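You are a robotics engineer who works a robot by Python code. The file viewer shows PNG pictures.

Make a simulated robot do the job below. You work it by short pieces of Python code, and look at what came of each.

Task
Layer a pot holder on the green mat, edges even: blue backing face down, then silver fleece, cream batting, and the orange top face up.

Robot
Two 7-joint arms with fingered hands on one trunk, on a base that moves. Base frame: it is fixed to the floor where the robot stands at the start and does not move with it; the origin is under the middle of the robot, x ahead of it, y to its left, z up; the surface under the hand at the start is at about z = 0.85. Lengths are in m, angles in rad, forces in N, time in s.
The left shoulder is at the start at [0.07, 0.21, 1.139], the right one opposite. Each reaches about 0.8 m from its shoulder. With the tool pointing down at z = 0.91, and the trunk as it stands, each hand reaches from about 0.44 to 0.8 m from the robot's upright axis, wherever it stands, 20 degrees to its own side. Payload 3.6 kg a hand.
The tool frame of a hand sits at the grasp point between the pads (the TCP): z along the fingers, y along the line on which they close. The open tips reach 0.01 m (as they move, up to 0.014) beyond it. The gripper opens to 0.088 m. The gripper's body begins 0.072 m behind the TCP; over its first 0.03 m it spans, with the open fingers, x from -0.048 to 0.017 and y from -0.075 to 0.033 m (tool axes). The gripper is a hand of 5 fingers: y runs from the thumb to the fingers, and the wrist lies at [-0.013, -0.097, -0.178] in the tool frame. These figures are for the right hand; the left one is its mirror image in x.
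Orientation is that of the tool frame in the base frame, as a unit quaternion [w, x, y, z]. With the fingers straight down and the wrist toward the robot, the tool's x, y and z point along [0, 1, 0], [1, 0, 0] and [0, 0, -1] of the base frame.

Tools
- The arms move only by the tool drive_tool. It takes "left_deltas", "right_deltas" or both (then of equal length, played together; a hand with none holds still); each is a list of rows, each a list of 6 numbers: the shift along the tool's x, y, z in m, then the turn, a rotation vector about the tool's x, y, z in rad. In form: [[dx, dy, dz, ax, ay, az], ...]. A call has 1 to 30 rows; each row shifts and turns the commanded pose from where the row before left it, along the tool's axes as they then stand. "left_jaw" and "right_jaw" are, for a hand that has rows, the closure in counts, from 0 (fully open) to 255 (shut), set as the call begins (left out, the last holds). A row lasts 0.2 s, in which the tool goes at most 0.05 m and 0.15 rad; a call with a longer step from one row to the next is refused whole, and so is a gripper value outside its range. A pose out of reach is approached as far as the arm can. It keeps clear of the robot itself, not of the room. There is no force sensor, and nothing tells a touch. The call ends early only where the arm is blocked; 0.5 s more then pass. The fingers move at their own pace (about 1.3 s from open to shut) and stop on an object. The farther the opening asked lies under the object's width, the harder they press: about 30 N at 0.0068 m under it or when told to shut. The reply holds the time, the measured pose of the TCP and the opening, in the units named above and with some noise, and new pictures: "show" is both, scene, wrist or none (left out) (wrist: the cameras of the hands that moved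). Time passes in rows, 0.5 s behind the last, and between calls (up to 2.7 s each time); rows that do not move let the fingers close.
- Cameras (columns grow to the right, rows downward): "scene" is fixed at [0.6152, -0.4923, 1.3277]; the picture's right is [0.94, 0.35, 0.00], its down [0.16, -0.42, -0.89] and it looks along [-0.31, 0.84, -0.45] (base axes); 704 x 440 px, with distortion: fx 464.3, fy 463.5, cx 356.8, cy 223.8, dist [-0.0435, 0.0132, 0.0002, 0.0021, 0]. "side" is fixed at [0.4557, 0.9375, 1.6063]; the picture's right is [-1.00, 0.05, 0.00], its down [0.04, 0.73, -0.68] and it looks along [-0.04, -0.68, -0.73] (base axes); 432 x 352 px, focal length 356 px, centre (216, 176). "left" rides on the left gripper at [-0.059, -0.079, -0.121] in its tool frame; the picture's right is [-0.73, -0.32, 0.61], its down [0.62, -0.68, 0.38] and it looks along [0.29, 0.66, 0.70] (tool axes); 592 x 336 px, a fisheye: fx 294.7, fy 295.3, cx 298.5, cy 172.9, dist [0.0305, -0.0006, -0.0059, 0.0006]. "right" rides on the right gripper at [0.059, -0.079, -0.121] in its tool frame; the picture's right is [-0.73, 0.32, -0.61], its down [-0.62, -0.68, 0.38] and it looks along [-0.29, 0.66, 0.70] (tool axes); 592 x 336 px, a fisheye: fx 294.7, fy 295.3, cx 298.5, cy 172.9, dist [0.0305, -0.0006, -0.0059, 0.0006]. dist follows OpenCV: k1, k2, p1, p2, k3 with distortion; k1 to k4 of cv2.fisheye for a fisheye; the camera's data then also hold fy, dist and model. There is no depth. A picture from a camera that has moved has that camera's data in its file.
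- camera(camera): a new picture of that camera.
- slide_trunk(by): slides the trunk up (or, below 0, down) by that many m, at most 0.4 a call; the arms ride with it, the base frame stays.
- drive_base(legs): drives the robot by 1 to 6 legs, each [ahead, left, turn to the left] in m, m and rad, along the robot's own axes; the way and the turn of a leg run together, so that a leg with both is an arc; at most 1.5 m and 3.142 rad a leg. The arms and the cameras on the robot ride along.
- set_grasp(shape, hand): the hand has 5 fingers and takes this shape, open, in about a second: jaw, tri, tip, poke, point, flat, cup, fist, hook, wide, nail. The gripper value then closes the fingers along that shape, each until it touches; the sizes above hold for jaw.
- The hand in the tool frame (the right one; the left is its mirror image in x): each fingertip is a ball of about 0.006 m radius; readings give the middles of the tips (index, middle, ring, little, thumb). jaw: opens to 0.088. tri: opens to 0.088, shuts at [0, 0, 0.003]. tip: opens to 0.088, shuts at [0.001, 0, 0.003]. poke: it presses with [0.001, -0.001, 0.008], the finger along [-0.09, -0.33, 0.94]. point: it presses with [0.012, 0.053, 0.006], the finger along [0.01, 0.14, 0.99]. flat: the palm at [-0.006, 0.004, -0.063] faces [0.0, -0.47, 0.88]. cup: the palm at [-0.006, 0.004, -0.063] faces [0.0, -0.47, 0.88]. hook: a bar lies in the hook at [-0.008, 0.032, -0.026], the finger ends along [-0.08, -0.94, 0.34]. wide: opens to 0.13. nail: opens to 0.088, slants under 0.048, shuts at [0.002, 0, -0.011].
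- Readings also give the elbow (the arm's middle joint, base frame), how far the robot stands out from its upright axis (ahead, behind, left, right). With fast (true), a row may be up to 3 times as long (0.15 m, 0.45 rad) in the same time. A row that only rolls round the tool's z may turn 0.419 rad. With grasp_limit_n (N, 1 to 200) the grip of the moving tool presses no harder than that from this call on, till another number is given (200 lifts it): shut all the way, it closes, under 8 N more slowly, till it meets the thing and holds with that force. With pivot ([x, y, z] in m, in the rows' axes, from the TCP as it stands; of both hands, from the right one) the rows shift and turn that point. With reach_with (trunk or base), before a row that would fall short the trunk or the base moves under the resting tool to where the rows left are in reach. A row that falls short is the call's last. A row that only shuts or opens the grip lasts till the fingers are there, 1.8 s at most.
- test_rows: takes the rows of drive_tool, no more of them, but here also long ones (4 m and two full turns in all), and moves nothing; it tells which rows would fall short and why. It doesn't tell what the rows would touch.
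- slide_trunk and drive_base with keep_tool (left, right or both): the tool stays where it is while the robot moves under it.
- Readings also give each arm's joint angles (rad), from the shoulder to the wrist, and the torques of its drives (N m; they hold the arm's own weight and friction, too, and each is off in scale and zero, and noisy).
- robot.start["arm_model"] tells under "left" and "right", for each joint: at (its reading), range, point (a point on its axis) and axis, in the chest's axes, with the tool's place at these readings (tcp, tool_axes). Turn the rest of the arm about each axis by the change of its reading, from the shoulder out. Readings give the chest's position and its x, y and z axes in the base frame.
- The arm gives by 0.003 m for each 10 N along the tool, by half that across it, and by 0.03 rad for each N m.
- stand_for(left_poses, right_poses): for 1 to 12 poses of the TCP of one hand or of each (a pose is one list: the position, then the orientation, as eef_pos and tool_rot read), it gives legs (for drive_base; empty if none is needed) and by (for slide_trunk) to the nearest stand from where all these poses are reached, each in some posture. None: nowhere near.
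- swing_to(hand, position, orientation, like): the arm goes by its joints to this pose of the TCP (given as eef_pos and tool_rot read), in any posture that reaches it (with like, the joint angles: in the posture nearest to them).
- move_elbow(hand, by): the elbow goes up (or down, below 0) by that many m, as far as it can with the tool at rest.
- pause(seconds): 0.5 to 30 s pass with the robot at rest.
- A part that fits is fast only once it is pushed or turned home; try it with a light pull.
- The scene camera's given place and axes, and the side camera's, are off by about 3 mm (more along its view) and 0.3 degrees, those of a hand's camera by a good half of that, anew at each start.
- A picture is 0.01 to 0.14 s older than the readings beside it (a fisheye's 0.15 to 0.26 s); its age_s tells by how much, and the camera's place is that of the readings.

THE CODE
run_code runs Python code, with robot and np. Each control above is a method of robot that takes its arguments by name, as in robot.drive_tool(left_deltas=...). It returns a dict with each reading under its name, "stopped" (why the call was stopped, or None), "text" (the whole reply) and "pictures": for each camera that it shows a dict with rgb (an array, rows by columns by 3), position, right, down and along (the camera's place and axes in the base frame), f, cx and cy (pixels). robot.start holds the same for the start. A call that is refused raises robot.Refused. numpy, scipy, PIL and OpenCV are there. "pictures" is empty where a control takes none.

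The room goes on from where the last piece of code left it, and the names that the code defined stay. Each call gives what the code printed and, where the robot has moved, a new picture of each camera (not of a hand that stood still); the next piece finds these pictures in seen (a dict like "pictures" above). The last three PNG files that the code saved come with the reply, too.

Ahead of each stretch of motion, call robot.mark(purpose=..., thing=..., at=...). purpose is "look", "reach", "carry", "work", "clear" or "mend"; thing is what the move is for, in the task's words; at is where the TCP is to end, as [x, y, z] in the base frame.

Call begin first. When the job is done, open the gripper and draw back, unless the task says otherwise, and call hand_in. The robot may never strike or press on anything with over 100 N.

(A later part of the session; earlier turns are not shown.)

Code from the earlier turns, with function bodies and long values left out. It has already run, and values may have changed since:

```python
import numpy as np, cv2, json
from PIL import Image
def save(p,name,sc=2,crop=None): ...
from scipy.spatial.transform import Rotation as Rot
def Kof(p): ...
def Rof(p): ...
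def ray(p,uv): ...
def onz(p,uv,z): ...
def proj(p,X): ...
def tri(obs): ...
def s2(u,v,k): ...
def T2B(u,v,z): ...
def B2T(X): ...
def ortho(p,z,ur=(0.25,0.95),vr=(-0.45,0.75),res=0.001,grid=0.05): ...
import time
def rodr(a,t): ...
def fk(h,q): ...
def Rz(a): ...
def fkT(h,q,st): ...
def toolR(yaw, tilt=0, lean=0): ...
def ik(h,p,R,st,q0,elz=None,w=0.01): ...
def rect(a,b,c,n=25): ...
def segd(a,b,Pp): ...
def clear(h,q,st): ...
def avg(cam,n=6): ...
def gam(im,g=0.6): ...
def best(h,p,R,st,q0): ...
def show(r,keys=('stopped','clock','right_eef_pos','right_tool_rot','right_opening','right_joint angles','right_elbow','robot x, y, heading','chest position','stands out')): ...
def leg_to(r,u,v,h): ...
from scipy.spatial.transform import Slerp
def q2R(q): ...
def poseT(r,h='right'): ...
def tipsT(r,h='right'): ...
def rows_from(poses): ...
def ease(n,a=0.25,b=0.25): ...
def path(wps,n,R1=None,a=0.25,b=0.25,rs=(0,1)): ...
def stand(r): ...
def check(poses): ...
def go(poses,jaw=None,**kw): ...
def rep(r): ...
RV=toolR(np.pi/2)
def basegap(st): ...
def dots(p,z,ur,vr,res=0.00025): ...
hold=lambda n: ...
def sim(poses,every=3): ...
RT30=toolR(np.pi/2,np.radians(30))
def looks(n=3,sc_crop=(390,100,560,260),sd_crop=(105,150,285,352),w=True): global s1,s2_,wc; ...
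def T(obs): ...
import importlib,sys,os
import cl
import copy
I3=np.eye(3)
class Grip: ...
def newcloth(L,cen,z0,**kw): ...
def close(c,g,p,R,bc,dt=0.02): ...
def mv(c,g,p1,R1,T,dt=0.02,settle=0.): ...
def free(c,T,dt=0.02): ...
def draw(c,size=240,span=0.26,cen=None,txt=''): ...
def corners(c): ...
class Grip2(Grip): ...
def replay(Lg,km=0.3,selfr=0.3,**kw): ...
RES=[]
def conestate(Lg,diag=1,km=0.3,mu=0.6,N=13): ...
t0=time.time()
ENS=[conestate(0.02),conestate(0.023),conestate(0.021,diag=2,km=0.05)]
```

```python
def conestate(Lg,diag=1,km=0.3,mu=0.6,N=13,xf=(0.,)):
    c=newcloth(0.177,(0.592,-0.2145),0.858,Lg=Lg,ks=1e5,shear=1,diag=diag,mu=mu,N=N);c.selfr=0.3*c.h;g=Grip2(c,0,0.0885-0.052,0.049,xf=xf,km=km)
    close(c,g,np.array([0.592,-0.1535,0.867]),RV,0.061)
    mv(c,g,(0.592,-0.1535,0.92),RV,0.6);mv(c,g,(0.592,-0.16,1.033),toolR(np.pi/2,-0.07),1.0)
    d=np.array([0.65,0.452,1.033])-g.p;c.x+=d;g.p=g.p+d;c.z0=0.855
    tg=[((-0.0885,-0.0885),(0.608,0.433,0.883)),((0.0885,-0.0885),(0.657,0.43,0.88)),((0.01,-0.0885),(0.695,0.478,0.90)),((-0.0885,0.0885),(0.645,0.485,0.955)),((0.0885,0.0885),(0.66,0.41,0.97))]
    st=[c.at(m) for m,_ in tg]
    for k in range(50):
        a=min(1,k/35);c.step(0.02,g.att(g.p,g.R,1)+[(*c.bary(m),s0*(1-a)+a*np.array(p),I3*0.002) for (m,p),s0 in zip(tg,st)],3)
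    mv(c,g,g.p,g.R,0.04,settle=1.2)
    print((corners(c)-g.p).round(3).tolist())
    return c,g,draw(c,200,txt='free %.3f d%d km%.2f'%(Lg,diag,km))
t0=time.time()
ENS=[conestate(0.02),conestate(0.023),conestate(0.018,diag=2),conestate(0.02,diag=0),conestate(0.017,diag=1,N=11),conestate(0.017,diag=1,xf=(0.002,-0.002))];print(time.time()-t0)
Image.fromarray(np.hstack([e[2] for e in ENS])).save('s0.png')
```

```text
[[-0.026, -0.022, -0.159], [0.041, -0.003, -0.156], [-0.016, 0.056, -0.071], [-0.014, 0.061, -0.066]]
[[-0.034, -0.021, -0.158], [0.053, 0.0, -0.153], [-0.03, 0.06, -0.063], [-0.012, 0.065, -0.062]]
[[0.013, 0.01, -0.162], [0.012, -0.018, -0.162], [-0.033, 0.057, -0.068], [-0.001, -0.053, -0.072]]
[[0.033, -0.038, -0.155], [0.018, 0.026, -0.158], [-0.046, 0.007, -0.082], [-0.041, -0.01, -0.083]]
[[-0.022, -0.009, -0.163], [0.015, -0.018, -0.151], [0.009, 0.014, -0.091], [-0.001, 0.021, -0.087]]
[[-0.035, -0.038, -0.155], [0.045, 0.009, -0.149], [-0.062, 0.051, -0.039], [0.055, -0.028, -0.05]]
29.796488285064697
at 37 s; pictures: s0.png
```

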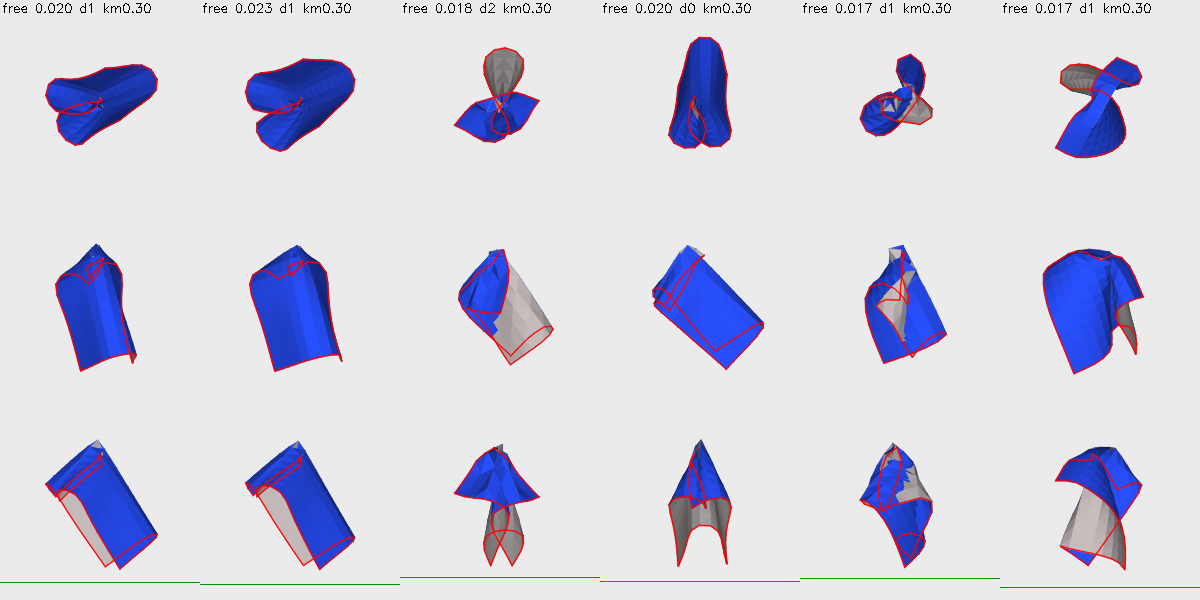

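```python
def st_(kw):
    c,g,im=replay(**kw);c.z0=0.855;c.selfr=0.45*c.h;return c,g
E2=[st_(dict(Lg=0.022,km=0.0,ks=1e5,shear=1,diag=1)),st_(dict(Lg=0.023,km=0.3,ks=1e5,shear=1,diag=1)),ENS[2][:2]]
def cp(e):
    c=copy.deepcopy(e[0]);g=copy.copy(e[1]);return c,g
def run(e,steps,name,size=170):
    c,g=cp(e);ims=[draw(c,size,txt=name)]
    for p,yaw,tl,T_,d in steps:
        mv(c,g,p,toolR(np.radians(yaw),np.radians(tl)),T_)
        if d: ims.append(draw(c,size))
    free(c,1.0);ims.append(draw(c,size,txt='released'))
    return np.hstack([im[:2*size] for im in ims])
A=[((0.65,0.44,1.0),90,0,0.5,0),((0.65,0.38,0.94),90,0,1.0,1),((0.65,0.30,0.872),90,0,1.2,1)]
B=[((0.66,0.46,1.02),135,0,1.0,0),((0.66,0.45,1.005),135,0,0.4,0),((0.655,0.38,0.94),125,0,1.0,1),((0.65,0.30,0.872),90,0,1.2,1)]
t0=time.time()
Image.fromarray(np.vstack([np.hstack([run(e,A,'A'),run(e,B,'B')]) for e in E2])).save('s0.png');print(time.time()-t0)
```

```text
[[-0.007, 0.023, -0.162], [0.044, -0.013, -0.157], [-0.074, 0.038, -0.04], [0.026, -0.043, -0.076]]
   [[-0.005, 0.021, -0.162], [0.044, -0.017, -0.157], [-0.073, 0.04, -0.04], [0.023, -0.046, -0.075]]
[[0.019, 0.02, -0.16], [0.026, -0.043, -0.155], [-0.037, 0.078, -0.036], [-0.009, -0.049, -0.075]]
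   [[0.02, 0.016, -0.16], [0.024, -0.047, -0.154], [-0.035, 0.078, -0.037], [-0.012, -0.05, -0.074]]
24.733103275299072
at 37 s; pictures: s0.png
```

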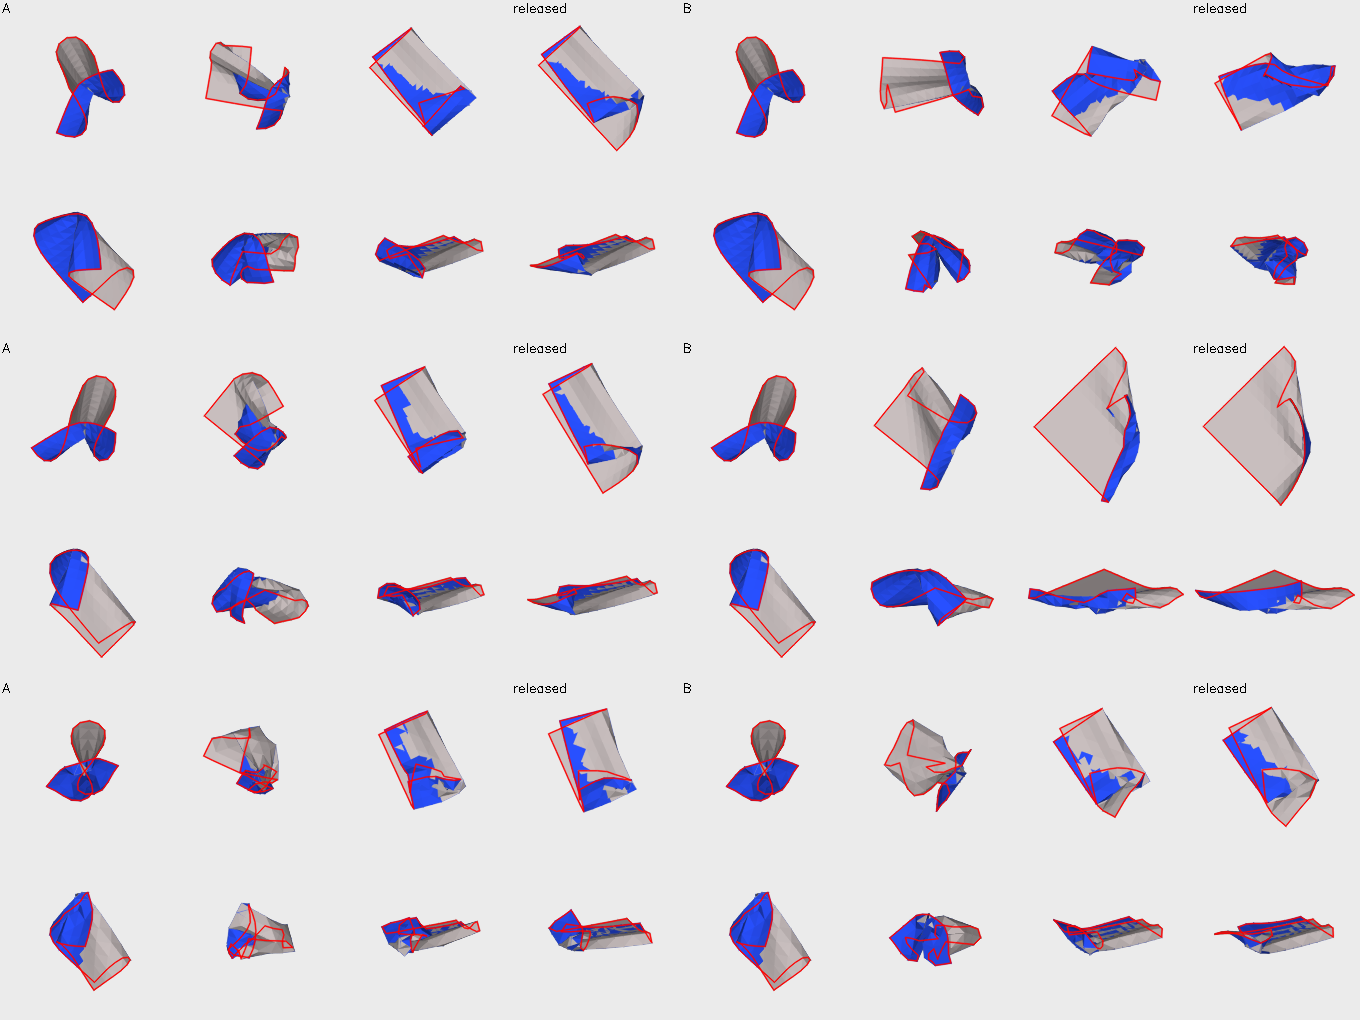

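```python
class G3:
    # mt: material point under the thumb; e: unit direction thumb->fingers in the material plane
    def __init__(s,c,mt,e,d,xf=(0.,),k=0.3,km=0.1):
        mt=np.array(mt);e=np.array(e);ex=np.array([-e[1],e[0]]);s.d=d;s.k=k;s.km=km
        s.pts=[(c.bary(mt),0.,-1)]+[(c.bary(mt+e*d+ex*x),x,1) for x in xf]
        s.mid=[(c.bary(mt+e*0.011),-1)]+[(c.bary(mt+e*(d-0.011)+ex*x),1) for x in xf]
        s.mc=mt+e*d/2;s.e=e
    def att(s,p,R,cl_):
        y=(1-cl_)*s.d/2+cl_*0.004;o=[]
        for (i,w),x,sg in s.pts:o.append((i,w,p+R@np.array([x,sg*y,0.008]),I3*s.k))
        if cl_>0.8 and s.km>0:
            Y=np.outer(R[:,1],R[:,1])
            for (i,w),sg in s.mid:o.append((i,w,p+R[:,1]*sg*(0.002+(1-cl_)*0.02),Y*s.km*(cl_-0.8)/0.2))
        return o
def pick(mt,yaw,d,Lg=0.022,diag=0,km=0.1,xf=(0.,),mu=0.6,L=0.166,N=13):
    c=newcloth(L,(0,0),0.,Lg=Lg,ks=1e5,shear=1,diag=diag,mu=mu,N=N);c.selfr=0.35*c.h
    e=np.array([np.cos(yaw),np.sin(yaw)]);g=G3(c,mt,e,d,xf,km=km);R=toolR(yaw);p=np.r_[g.mc,0.009]
    q=c.M-g.mc;c.x[:,2]+=0.003*np.exp(-((q@e)/0.012)**2)*np.exp(-((q**2).sum(1))/0.06**2)
    for k in range(30):c.step(0.02,g.att(p,R,min(1,(k+1)/25)),4)
    g.p,g.R=p,R;g.p0=p.copy();return c,g
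def errs(c,flipM=None):
    M=c.M if flipM is None else flipM
    N=c.N;i=[0,N*N-N,N-1,N*N-1];return (np.linalg.norm(c.x[i,:2]-M[i],axis=1)*1000).round(0).tolist(),round(c.x[:,2].max()*1000)
def trial_corner(size=150,**kw):
    e=np.array([1,1])/2**.5;c,g=pick(np.array([-0.083,-0.083])+e*0.006,np.pi/4,0.045,**kw);ims=[];E=np.r_[e,0]
    mv(c,g,g.p0+E*0.1+[0,0,0.24],g.R,1.5,settle=0.8);ims.append(draw(c,size,txt=str(list(kw.values()))))
    tip=c.x[-1];Lh=g.p[2]-tip[2]
    # place the trailing corner over its target
    d=np.r_[np.array([0.083,0.083])+e*0.012-tip[:2],0];c.x+=d;g.p=g.p+d
    mv(c,g,np.r_[g.p[:2]-e*0.005,Lh+0.002],g.R,0.4);p1=g.p.copy();p2=g.p0+[0,0,0.003]
    mv(c,g,(p1+p2)/2,g.R,1.2);ims.append(draw(c,size));mv(c,g,p2,g.R,1.2);free(c,0.8);ims.append(draw(c,size,cen=(0,0,0)));print(kw,round(Lh,3),errs(c))
    return np.hstack([im[:2*size] for im in ims])
def trial_centre(size=150,**kw):
    c,g=pick((0,-0.0225),np.pi/2,0.045,**kw);ims=[]
    mv(c,g,g.p0+[0,0,0.14],g.R,1.0,settle=0.8);ims.append(draw(c,size,txt='centre '+str(list(kw.values()))))
    mv(c,g,g.p0+[0,0,0.06],g.R,0.8);ims.append(draw(c,size));mv(c,g,g.p0,g.R,0.8)
    for k in range(20):c.step(0.02,g.att(g.p,g.R,1-(k+1)/20),4)
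    free(c,0.6);ims.append(draw(c,size,cen=(0,0,0)));print('centre',kw,errs(c))
    return np.hstack([im[:2*size] for im in ims])
t0=time.time()
V_=[dict(Lg=0.02,diag=0),dict(Lg=0.02,diag=1),dict(Lg=0.024,diag=2,km=0.3,xf=(0.003,-0.003))]
Image.fromarray(np.vstack([np.hstack([trial_corner(**k),trial_centre(**k)]) for k in V_])).save('s0.png');print(time.time()-t0)
```

```text
{'Lg': 0.02, 'diag': 0} 0.191 ([12.0, 47.0, 236.0, 26.0], 26)
centre {'Lg': 0.02, 'diag': 0} ([6.0, 6.0, 6.0, 6.0], 1)
{'Lg': 0.02, 'diag': 1} 0.195 ([17.0, 17.0, 17.0, 17.0], 1)
centre {'Lg': 0.02, 'diag': 1} ([6.0, 6.0, 6.0, 6.0], 1)
{'Lg': 0.024, 'diag': 2, 'km': 0.3, 'xf': (0.003, -0.003)} 0.194 ([17.0, 17.0, 17.0, 17.0], 1)
centre {'Lg': 0.024, 'diag': 2, 'km': 0.3, 'xf': (0.003, -0.003)} ([1.0, 1.0, 1.0, 1.0], 1)
39.3452787399292
at 37 s; pictures: s0.png
```

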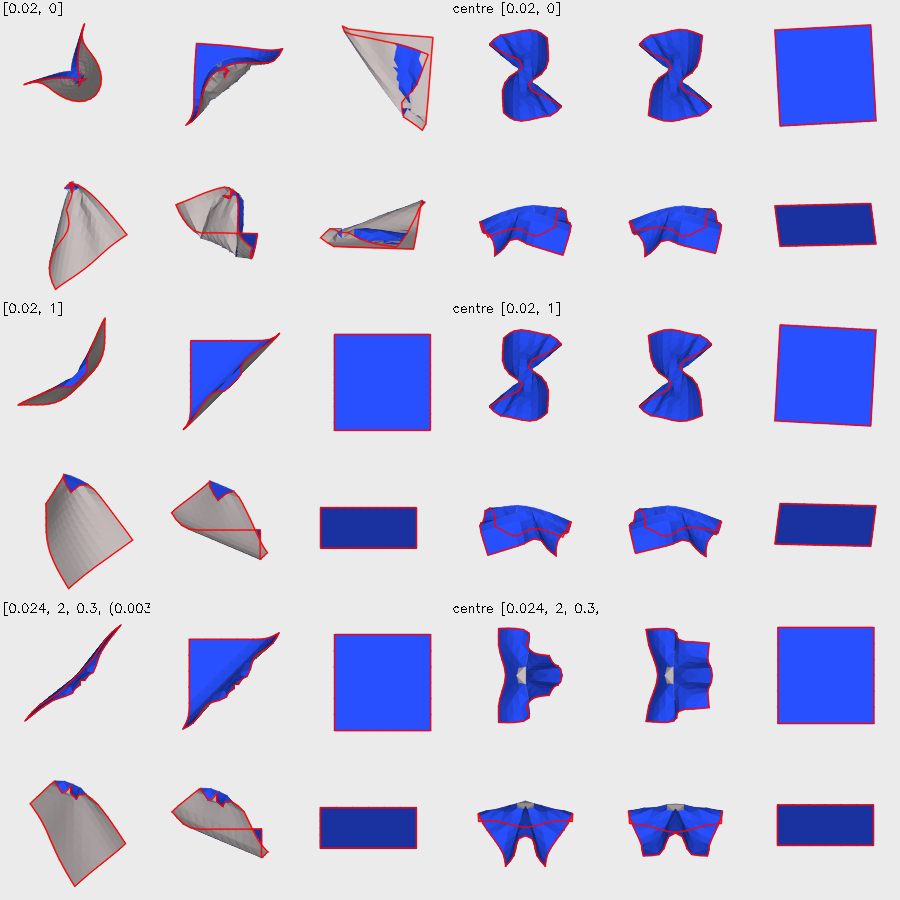

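```python
t0=time.time()
REAL=np.array([[-0.042,-0.019,-0.15],[0.007,-0.022,-0.153],[-0.005,0.025,-0.078],[0.01,-0.04,-0.063]])
CAND=[]
for Lg,dg,xf,km,N in [(0.015,0,(0.004,-0.004),0.3,13),(0.015,1,(0.004,-0.004),0.3,13),(0.016,2,(0.004,-0.004),0.05,13),(0.015,0,(0.002,-0.002),0.05,13),(0.016,1,(0.002,-0.002),0.05,13),(0.019,1,(0.001,-0.001),0.05,13),(0.014,1,(0.004,-0.004),0.05,9),(0.014,0,(0.004,-0.004),0.05,9),(0.018,2,(0.001,-0.001),0.05,11),(0.018,1,(0.004,-0.004),0.0,15)]:
    e=conestate(Lg,diag=dg,km=km,N=N,xf=xf);er=np.linalg.norm(corners(e[0])-e[1].p-REAL,axis=1);print('   ',Lg,dg,xf,km,N,er.round(3));CAND.append(e)
print(time.time()-t0)
Image.fromarray(np.hstack([e[2] for e in CAND[:5]])).save('s0.png');Image.fromarray(np.hstack([e[2] for e in CAND[5:]])).save('s1.png')
```

```text
[[0.006, -0.021, -0.162], [0.012, -0.007, -0.159], [-0.063, 0.012, -0.056], [0.055, 0.059, -0.028]]
    0.015 0 (0.004, -0.004) 0.3 13 [0.05  0.017 0.063 0.115]
[[-0.014, -0.009, -0.159], [-0.005, -0.02, -0.162], [-0.058, 0.057, -0.027], [0.063, 0.014, -0.055]]
    0.015 1 (0.004, -0.004) 0.3 13 [0.031 0.015 0.08  0.076]
[[0.004, 0.003, -0.162], [0.02, -0.003, -0.162], [-0.026, 0.013, -0.083], [0.015, -0.031, -0.08]]
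    0.016 2 (0.004, -0.004) 0.05 13 [0.053 0.025 0.024 0.02 ]
[[0.008, -0.022, -0.161], [0.02, 0.01, -0.16], [-0.029, 0.037, -0.08], [0.002, -0.01, -0.093]]
    0.015 0 (0.002, -0.002) 0.05 13 [0.051 0.035 0.026 0.044]
[[-0.024, -0.001, -0.16], [-0.004, -0.03, -0.159], [0.014, 0.007, -0.093], [0.028, 0.043, -0.079]]
    0.016 1 (0.002, -0.002) 0.05 13 [0.028 0.015 0.03  0.086]
[[0.017, -0.031, -0.16], [0.024, 0.029, -0.157], [-0.042, 0.05, -0.064], [0.003, -0.037, -0.083]]
    0.019 1 (0.001, -0.001) 0.05 13 [0.061 0.054 0.047 0.021]
[[-0.032, 0.03, -0.15], [0.024, -0.077, -0.143], [-0.044, 0.036, -0.061], [0.019, 0.025, -0.064]]
    0.014 1 (0.004, -0.004) 0.05 9 [0.05  0.058 0.044 0.065]
[[-0.014, -0.08, -0.143], [0.026, 0.034, -0.151], [-0.02, 0.021, -0.067], [0.042, 0.039, -0.06]]
    0.014 0 (0.004, -0.004) 0.05 9 [0.067 0.06  0.019 0.085]
[[-0.029, -0.034, -0.158], [0.027, -0.023, -0.16], [0.001, 0.084, -0.037], [-0.033, 0.011, -0.082]]
    0.018 2 (0.001, -0.001) 0.05 11 [0.022 0.022 0.072 0.069]
[[-0.023, -0.03, -0.16], [0.001, -0.012, -0.163], [0.007, 0.018, -0.089], [-0.0, 0.022, -0.089]]
    0.018 1 (0.004, -0.004) 0.0 15 [0.024 0.015 0.018 0.068]
53.38463020324707
at 37 s; pictures: s0.png, s1.png
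```

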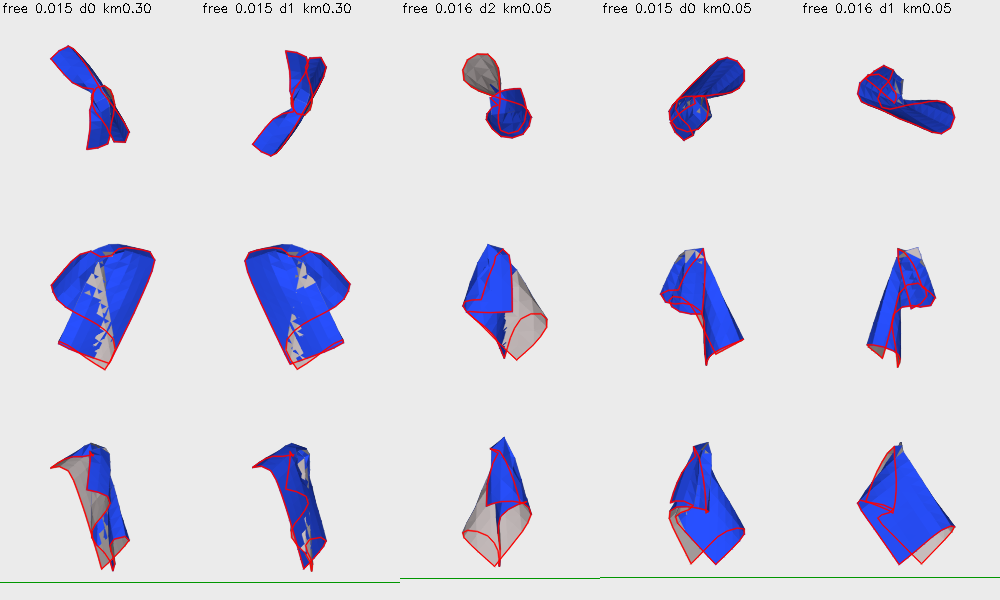

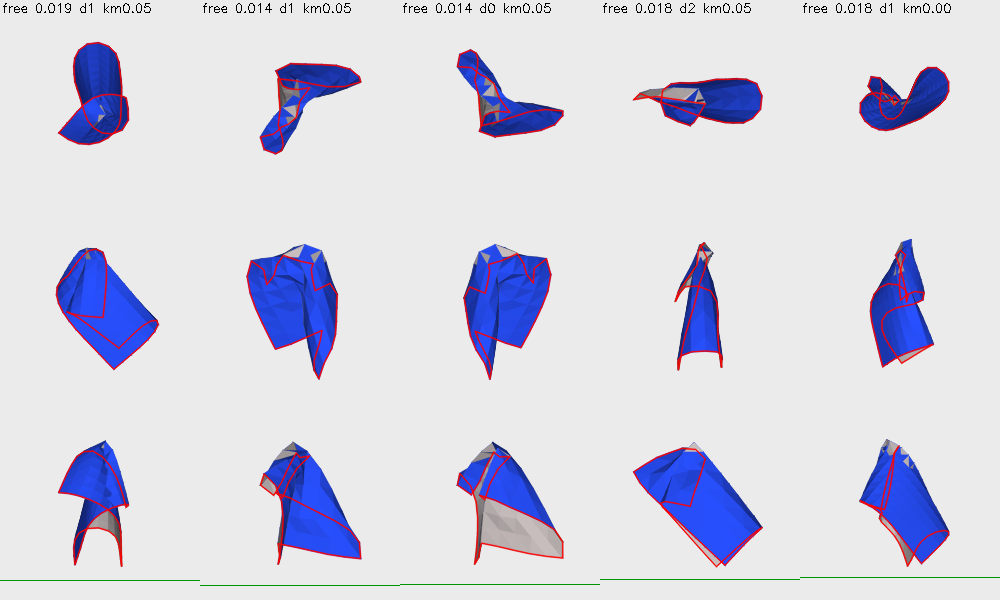

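```python
def aligned(e,want=np.radians(32)):
    c,g=cp(e);N=c.N;b=c.x[np.arange(N)*N];m=(b[0]+b[-1])/2;k=np.argmax(np.linalg.norm((b-m)[:,:2],axis=1));d=b[k]-m;a=np.arctan2(d[1],d[0])
    Rr=Rz(want-a);c.x=(c.x-g.p)@Rr.T+g.p;c.v*=0;g.R=Rr@g.R;print(np.degrees(a).round(0));return c,g
E3=[aligned(e) for e in E2]
def run2(e,steps,name,size=150):
    c,g=cp(e);ims=[];R0=g.R.copy();p0=g.p.copy()
    for p,yaw,T_,d in steps:
        mv(c,g,np.r_[p0[:2]+p[:2],p[2]],Rz(np.radians(yaw))@R0,T_)
        if d: ims.append(draw(c,size,txt=name))
    free(c,0.8);ims.append(draw(c,size,txt='released'))
    return np.hstack([im[:2*size] for im in ims])
def P1(a):
    e=np.array([np.cos(np.radians(a)),np.sin(np.radians(a))]);f=np.array([0,-1.]) if a>45 else -e
    return [(np.r_[e*0.01,1.005],0,0.3,0),(np.r_[e*0.09,0.94],0,1.0,1),(np.r_[e*0.04,0.99],0,0.5,0),(np.r_[f*0.0,1.0],0,0.3,1),(np.r_[f*0.04,0.98],0,0.3,0),(np.r_[f*0.16,0.872],0,1.2,1)]
t0=time.time()
Image.fromarray(np.vstack([np.hstack([run2(e,P1(a),'a%d'%a) for a in(32,80)]) for e in E3])).save('s0.png');print(time.time()-t0)
```

```text
23.0
-22.0
-5.0
28.502063512802124
at 37 s; pictures: s0.png
```

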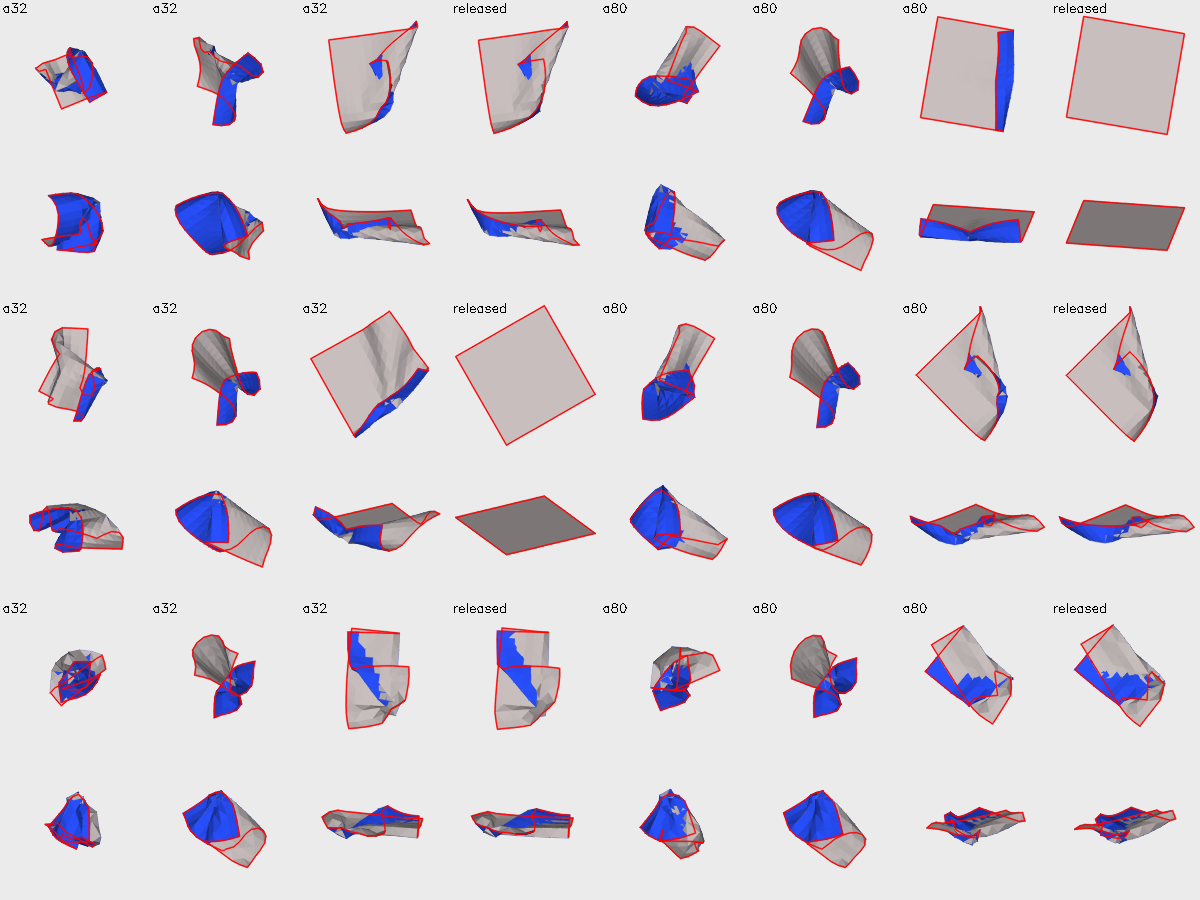

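```python
s=open('cl.py').read()
s=s.replace("s.att=[];","s.comp=1.;s.k0=s.k.copy();s.att=[];")
s=s.replace("0.5*(s.k*(np.linalg.norm(x[s.E[:,0]]-x[s.E[:,1]],axis=1)-s.l0)**2).sum()","s.est(x)")
s=s.replace("u=d/l[:,None];f=(s.k*(l-s.l0))","u=d/l[:,None];s.k=np.where(l>s.l0*0.999,s.k0,s.k0*s.comp);f=(np.where(l>s.l0,s.k0,s.k0*s.comp)*(l-s.l0))")
s=s.replace("    def at(s,m):","    def est(s,x):\n        d=np.linalg.norm(x[s.E[:,0]]-x[s.E[:,1]],axis=1)-s.l0;return 0.5*(np.where(d>0,s.k0,s.k0*s.comp)*d*d).sum()\n    def at(s,m):")
open('cl.py','w').write(s);importlib.reload(cl)
RH=np.array([[-0.068,-0.012,-0.14],[0.059,-0.04,-0.148],[0,0.02,-0.075],[0.013,0.01,-0.075]])
def replay(Lg,km=0.1,comp=1,xf=(0.003,-0.003),**kw):
    c=newcloth(0.177,(0.592,-0.2145),0.858,Lg=Lg,**kw);c.comp=comp;c.selfr=0.3*c.h;g=Grip2(c,0,0.0885-0.05,0.047,xf=xf,km=km);ims=[]
    close(c,g,np.array([0.592,-0.1535,0.867]),RV,0.061)
    mv(c,g,(0.592,-0.1535,0.92),RV,0.8,settle=0.2);ims.append(draw(c,200,txt='%.3f c%.3f'%(Lg,comp)))
    mv(c,g,(0.592,-0.13,1.05),RV,1.2);mv(c,g,(0.615,0.18,1.055),RV,1.6,settle=0.6);ims.append(draw(c,200,txt='hang'));print((corners(c)-g.p).round(3).tolist(),np.linalg.norm(corners(c)-g.p-RH,axis=1).round(3))
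    mv(c,g,(0.65,0.464,1.028),RT30,1.8,settle=0.6)
    mv(c,g,(0.65,0.452,1.033),toolR(np.pi/2,-0.07),1.0,settle=0.6);ims.append(draw(c,200,txt='back'));print('  ',(corners(c)-g.p).round(3).tolist(),np.linalg.norm(corners(c)-g.p-REAL,axis=1).round(3))
    return c,g,np.hstack(ims)
t0=time.time();RES=[]
for kw in [dict(Lg=0.025,comp=0.01,ks=1e5,shear=1,diag=1),dict(Lg=0.025,comp=0.002,ks=1e5,shear=1,diag=1),dict(Lg=0.03,comp=0.004,ks=1e5,shear=1,diag=2,km=0),dict(Lg=0.022,comp=0.03,ks=1e5,shear=1,diag=1,N=9,km=0)]:
    RES.append(replay(**kw));print(time.time()-t0)
Image.fromarray(np.hstack([RES[0][2],RES[1][2]])).save('s0.png');Image.fromarray(np.hstack([RES[2][2],RES[3][2]])).save('s1.png')
```

```text
Traceback (most recent call last):
  File "code36", line 7, in <module>
    open('cl.py','w').write(s);importlib.reload(cl)
                               ~~~~~~~~~~~~~~~~^^^^
ImportError: module cl not in sys.modules
at 37 s; pictures: none, as the robot has not moved
```

```python
import types
cl=types.ModuleType('cl');exec(open('cl.py').read(),cl.__dict__)
def cp(e):
    c=object.__new__(type(e[0]));c.__dict__.update({k:(v.copy() if isinstance(v,np.ndarray) else v) for k,v in e[0].__dict__.items()})
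    g=object.__new__(type(e[1]));g.__dict__.update(e[1].__dict__);return c,g
RH=np.array([[-0.068,-0.012,-0.14],[0.059,-0.04,-0.148],[0,0.02,-0.075],[0.013,0.01,-0.075]])
def replay(Lg,km=0.1,comp=1,xf=(0.003,-0.003),**kw):
    c=newcloth(0.177,(0.592,-0.2145),0.858,Lg=Lg,**kw);c.comp=comp;c.selfr=0.3*c.h;g=Grip2(c,0,0.0885-0.05,0.047,xf=xf,km=km);ims=[]
    close(c,g,np.array([0.592,-0.1535,0.867]),RV,0.061)
    mv(c,g,(0.592,-0.1535,0.92),RV,0.8,settle=0.2);ims.append(draw(c,200,txt='%.3f c%.3f'%(Lg,comp)))
    mv(c,g,(0.592,-0.13,1.05),RV,1.2);mv(c,g,(0.615,0.18,1.055),RV,1.6,settle=0.6);ims.append(draw(c,200,txt='hang'));print((corners(c)-g.p).round(3).tolist(),np.linalg.norm(corners(c)-g.p-RH,axis=1).round(3))
    mv(c,g,(0.65,0.464,1.028),RT30,1.8,settle=0.6)
    mv(c,g,(0.65,0.452,1.033),toolR(np.pi/2,-0.07),1.0,settle=0.6);ims.append(draw(c,200,txt='back'));print('  ',(corners(c)-g.p).round(3).tolist(),np.linalg.norm(corners(c)-g.p-REAL,axis=1).round(3))
    return c,g,np.hstack(ims)
t0=time.time();RES=[]
for kw in [dict(Lg=0.025,comp=0.01,ks=1e5,shear=1,diag=1),dict(Lg=0.025,comp=0.002,ks=1e5,shear=1,diag=1),dict(Lg=0.03,comp=0.004,ks=1e5,shear=1,diag=2,km=0),dict(Lg=0.022,comp=0.03,ks=1e5,shear=1,diag=1,N=9,km=0)]:
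    RES.append(replay(**kw));print(time.time()-t0)
Image.fromarray(np.hstack([RES[0][2],RES[1][2]])).save('s0.png');Image.fromarray(np.hstack([RES[2][2],RES[3][2]])).save('s1.png')
```

```text
[[-0.019, 0.019, -0.167], [0.007, -0.062, -0.156], [0.051, 0.066, -0.018], [0.046, 0.04, -0.065]] [0.064 0.057 0.089 0.046]
   [[-0.021, 0.015, -0.167], [0.012, -0.063, -0.155], [0.045, 0.07, -0.019], [0.045, 0.041, -0.065]] [0.044 0.041 0.089 0.089]
9.38732123374939
[[-0.011, 0.025, -0.184], [-0.008, -0.067, -0.156], [-0.001, 0.075, -0.049], [0.043, 0.024, -0.075]] [0.081 0.073 0.061 0.033]
   [[-0.005, 0.02, -0.174], [0.002, -0.064, -0.157], [0.0, 0.077, -0.038], [0.034, 0.028, -0.078]] [0.059 0.042 0.066 0.073]
18.79066514968872
[[-0.033, 0.024, -0.161], [0.024, -0.058, -0.155], [-0.024, 0.081, -0.016], [0.056, 0.044, -0.056]] [0.054 0.04  0.088 0.058]
   [[-0.033, 0.021, -0.161], [0.024, -0.06, -0.154], [-0.025, 0.08, -0.017], [0.055, 0.043, -0.057]] [0.043 0.042 0.084 0.095]
28.547863006591797
[[-0.027, 0.016, -0.162], [0.009, -0.052, -0.157], [0.055, 0.052, -0.041], [0.054, 0.05, -0.055]] [0.054 0.052 0.072 0.06 ]
   [[-0.028, 0.012, -0.162], [0.012, -0.054, -0.156], [0.052, 0.055, -0.041], [0.053, 0.05, -0.056]] [0.036 0.032 0.074 0.1  ]
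33.70814228057861
at 37 s; pictures: s0.png, s1.png
```

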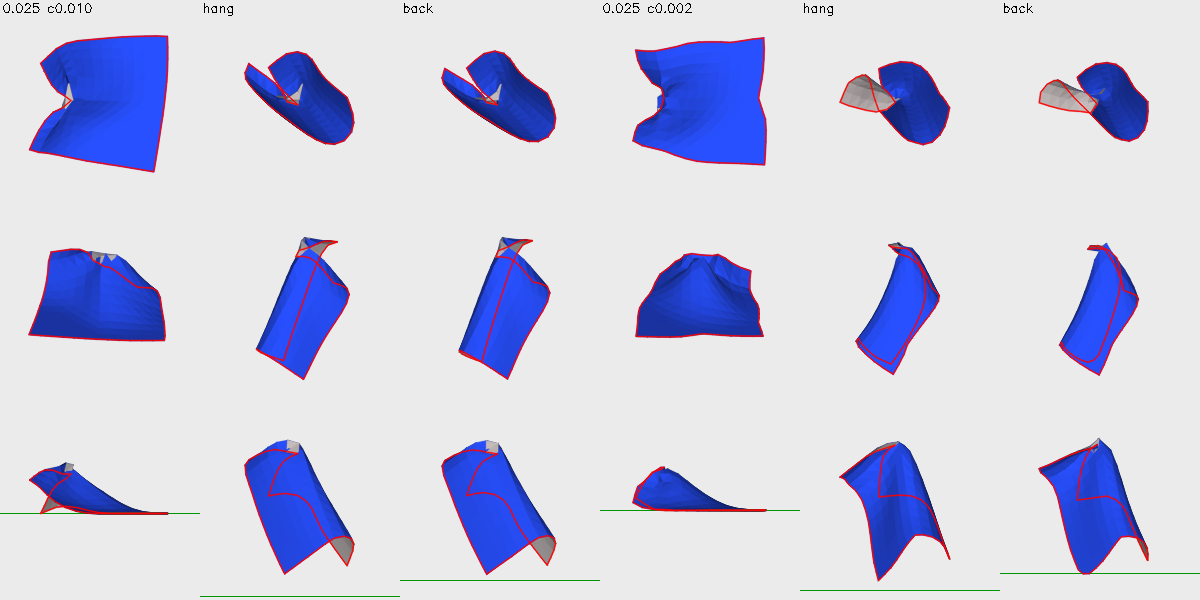

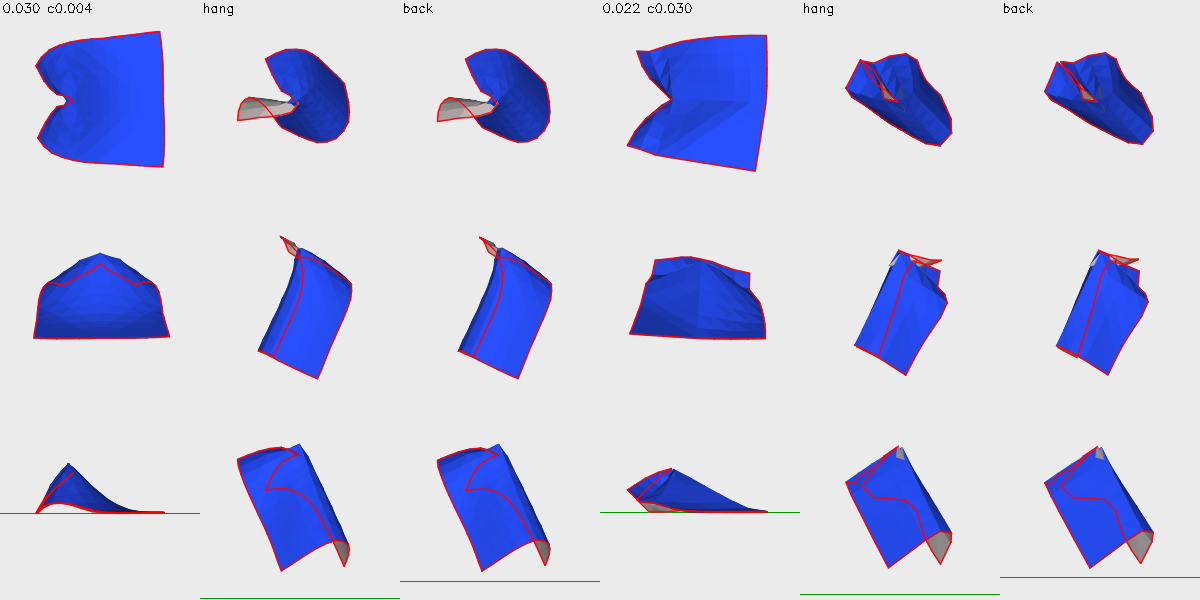

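```python
def mvl(c,g,pts,R1,T,dt=0.02):
    W=np.array([g.p]+list(pts));L=np.r_[0,np.cumsum(np.linalg.norm(np.diff(W,axis=0),axis=1))];n=int(T/dt);s=ease(n,.12,.12);sl=Slerp([0,1],Rot.from_matrix([g.R,R1]))
    for k in range(n):
        p=np.array([np.interp(s[k]*L[-1],L,W[:,i]) for i in range(3)]);c.step(dt,g.att(p,sl(min(s[k],1)).as_matrix(),1),3)
    g.p,g.R=W[-1],R1
def area(c):
    n=np.cross(c.x[c.F[:,1]]-c.x[c.F[:,0]],c.x[c.F[:,2]]-c.x[c.F[:,0]])[:,2]/2;return round(float(-n.sum()/c.L**2),2)
def drag(e,a,D,size=130,T=2.0):
    c,g=cp(e);d=np.array([np.cos(np.radians(a)),np.sin(np.radians(a))]);p0=g.p[:2].copy()
    mvl(c,g,[np.r_[p0+d*0.01,1.015],np.r_[p0+d*D,0.875]],g.R,T);i1=draw(c,size,txt='%d %.2f'%(a,D))[:size];a1=area(c);free(c,0.7)
    return np.vstack([i1,draw(c,size,txt='%.2f'%area(c))[:size]])
t0=time.time()
Image.fromarray(np.vstack([np.hstack([drag(e,a,D) for D in(0.2,0.33) for a in(185,200,215,230,245)]) for e in E3])).save('s0.png');print(time.time()-t0)
```

```text
83.89390540122986
at 37 s; pictures: s0.png
```

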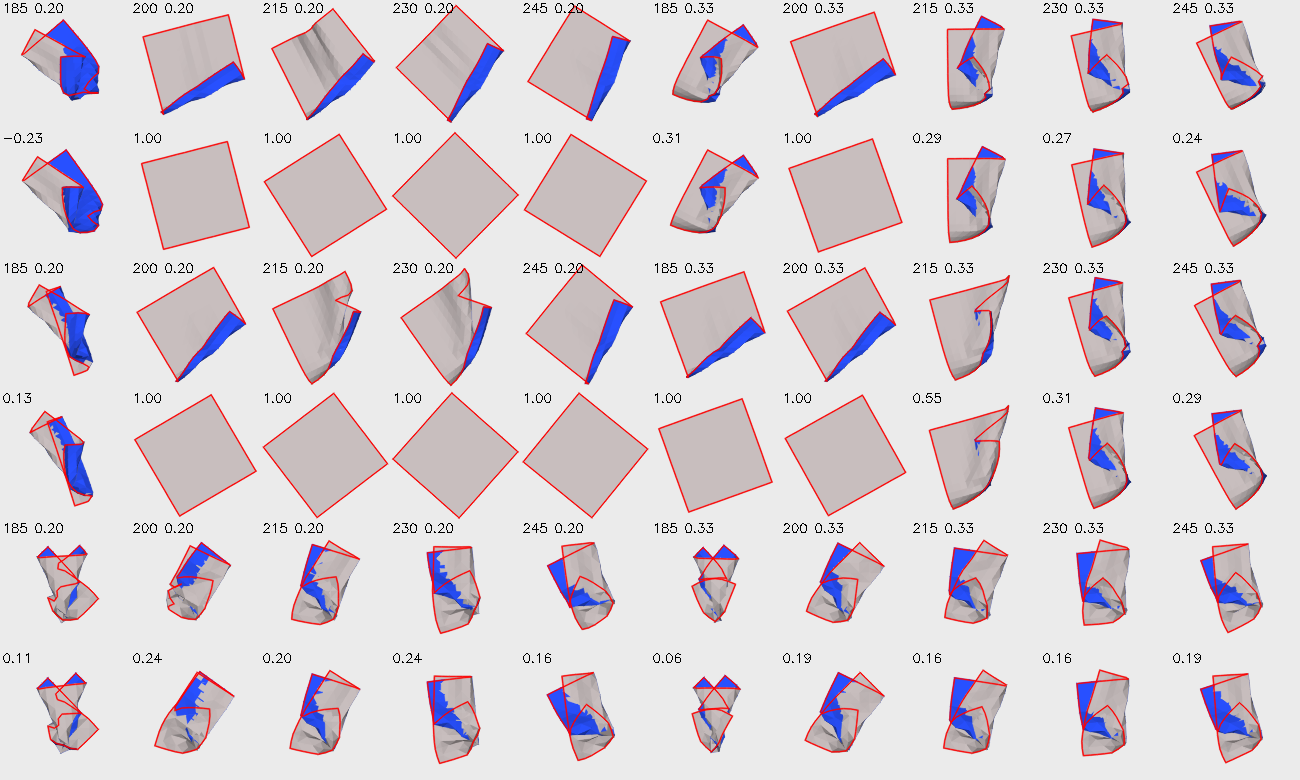

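```python
def drag2(e,a,a2,D,size=110,T=2.0,mu=0.6):
    c,g=cp(e);c.mu=mu;d=np.array([np.cos(np.radians(a)),np.sin(np.radians(a))]);d2=np.array([np.cos(np.radians(a2)),np.sin(np.radians(a2))]);p0=g.p[:2].copy()
    mvl(c,g,[np.r_[p0+d*0.005,1.015],np.r_[p0+d*D/2,0.945],np.r_[p0+d*D/2+d2*D/2,0.875]],g.R,T);free(c,0.7)
    return draw(c,size,txt='%d/%d %.2f m%.1f'%(a,a2,D,mu))[:size]
t0=time.time()
rows=[]
for e in E3[:2]:
    for mu in(0.35,0.9):
        rows.append(np.hstack([drag2(e,a,a+20,D,mu=mu) for D in(0.13,0.17,0.21) for a in(210,225,240,255)]))
Image.fromarray(np.vstack(rows)).save('s0.png');print(time.time()-t0)
```

```text
134.45373225212097
at 37 s; pictures: s0.png
```

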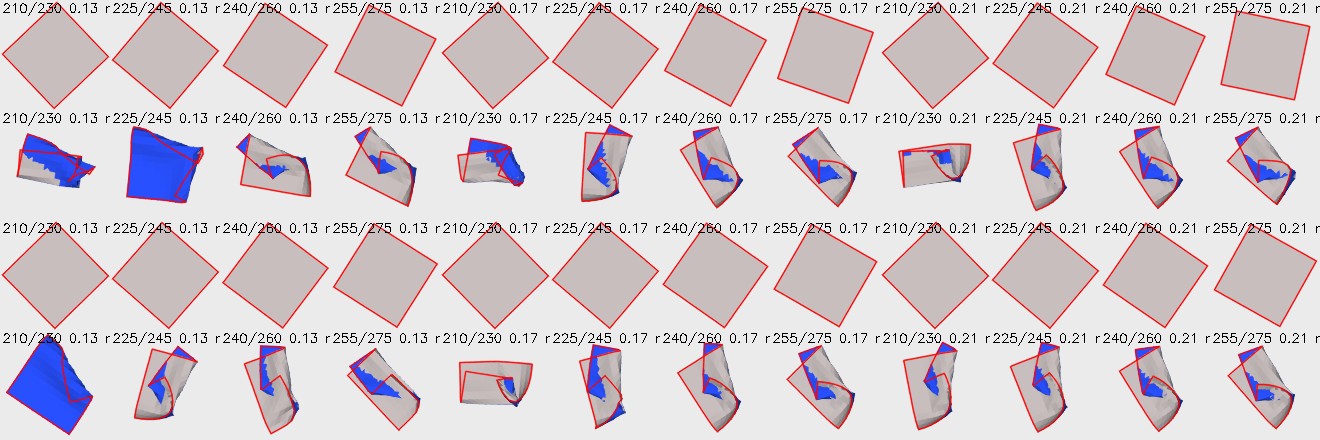

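```python
robot.mark(purpose='carry',thing='blue backing',at=T2B(0.61,0.29,0.872).round(3).tolist())
R98=toolR(np.radians(98),np.radians(3))
ps=path([(0.668,0.447,1.016),(0.655,0.425,0.992),(0.625,0.38,0.948)],9,R98,0.3,0.25,rs=(0,0.4));sim(ps,1);t=check(ps)
if 'every row is in reach' in t['text']:
    r=go(ps);looks()
```

```text
[0.66 0.45 1.03] e0.000 m0.35 g0.20 s0.06
[0.66 0.45 1.02] e0.000 m0.29 g0.19 s0.06
[0.67 0.44 1.01] e0.000 m0.31 g0.17 s0.06
[0.66 0.43 1.  ] e0.000 m0.43 g0.15 s0.07
[0.65 0.42 0.98] e0.000 m0.45 g0.14 s0.08
[0.64 0.4  0.97] e0.000 m0.46 g0.14 s0.09
[0.63 0.39 0.96] e0.000 m0.48 g0.13 s0.09
[0.63 0.38 0.95] e0.000 m0.49 g0.13 s0.09
[0.63 0.38 0.95] e0.000 m0.49 g0.13 s0.09
max step 0.0195 0.068
every row is in reach
right fingertips at the last pose, as now bent (base frame): [[0.461, 0.561, 0.945], [0.474, 0.567, 0.946], [0.488, 0.57, 0.948], [0.499, 0.575, 0.959], [0.469, 0.558, 0.949]]
t 38.8 stopped None pT [0.6215 0.3809 0.9494] err [-0.0035  0.0009  0.0014] rot err [ 0.003  0.001 -0.   ] open 0.0
   q [ 0.958  0.559 -0.888  1.094  1.492 -1.11  -0.883] tq [17.08, 2.49, 5.63, 1.93, 0.39, 0.2, 0.04] elbow [0.459 0.054 1.132] chest z 1.2741 {'gift': 0.135, 'st2': 0.068}
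    ["right joints allow a turn about the tool's z of: [1.571, -0.524]"]
at 39 s; pictures: scene, right, side, c.png, a.png, b.png
```

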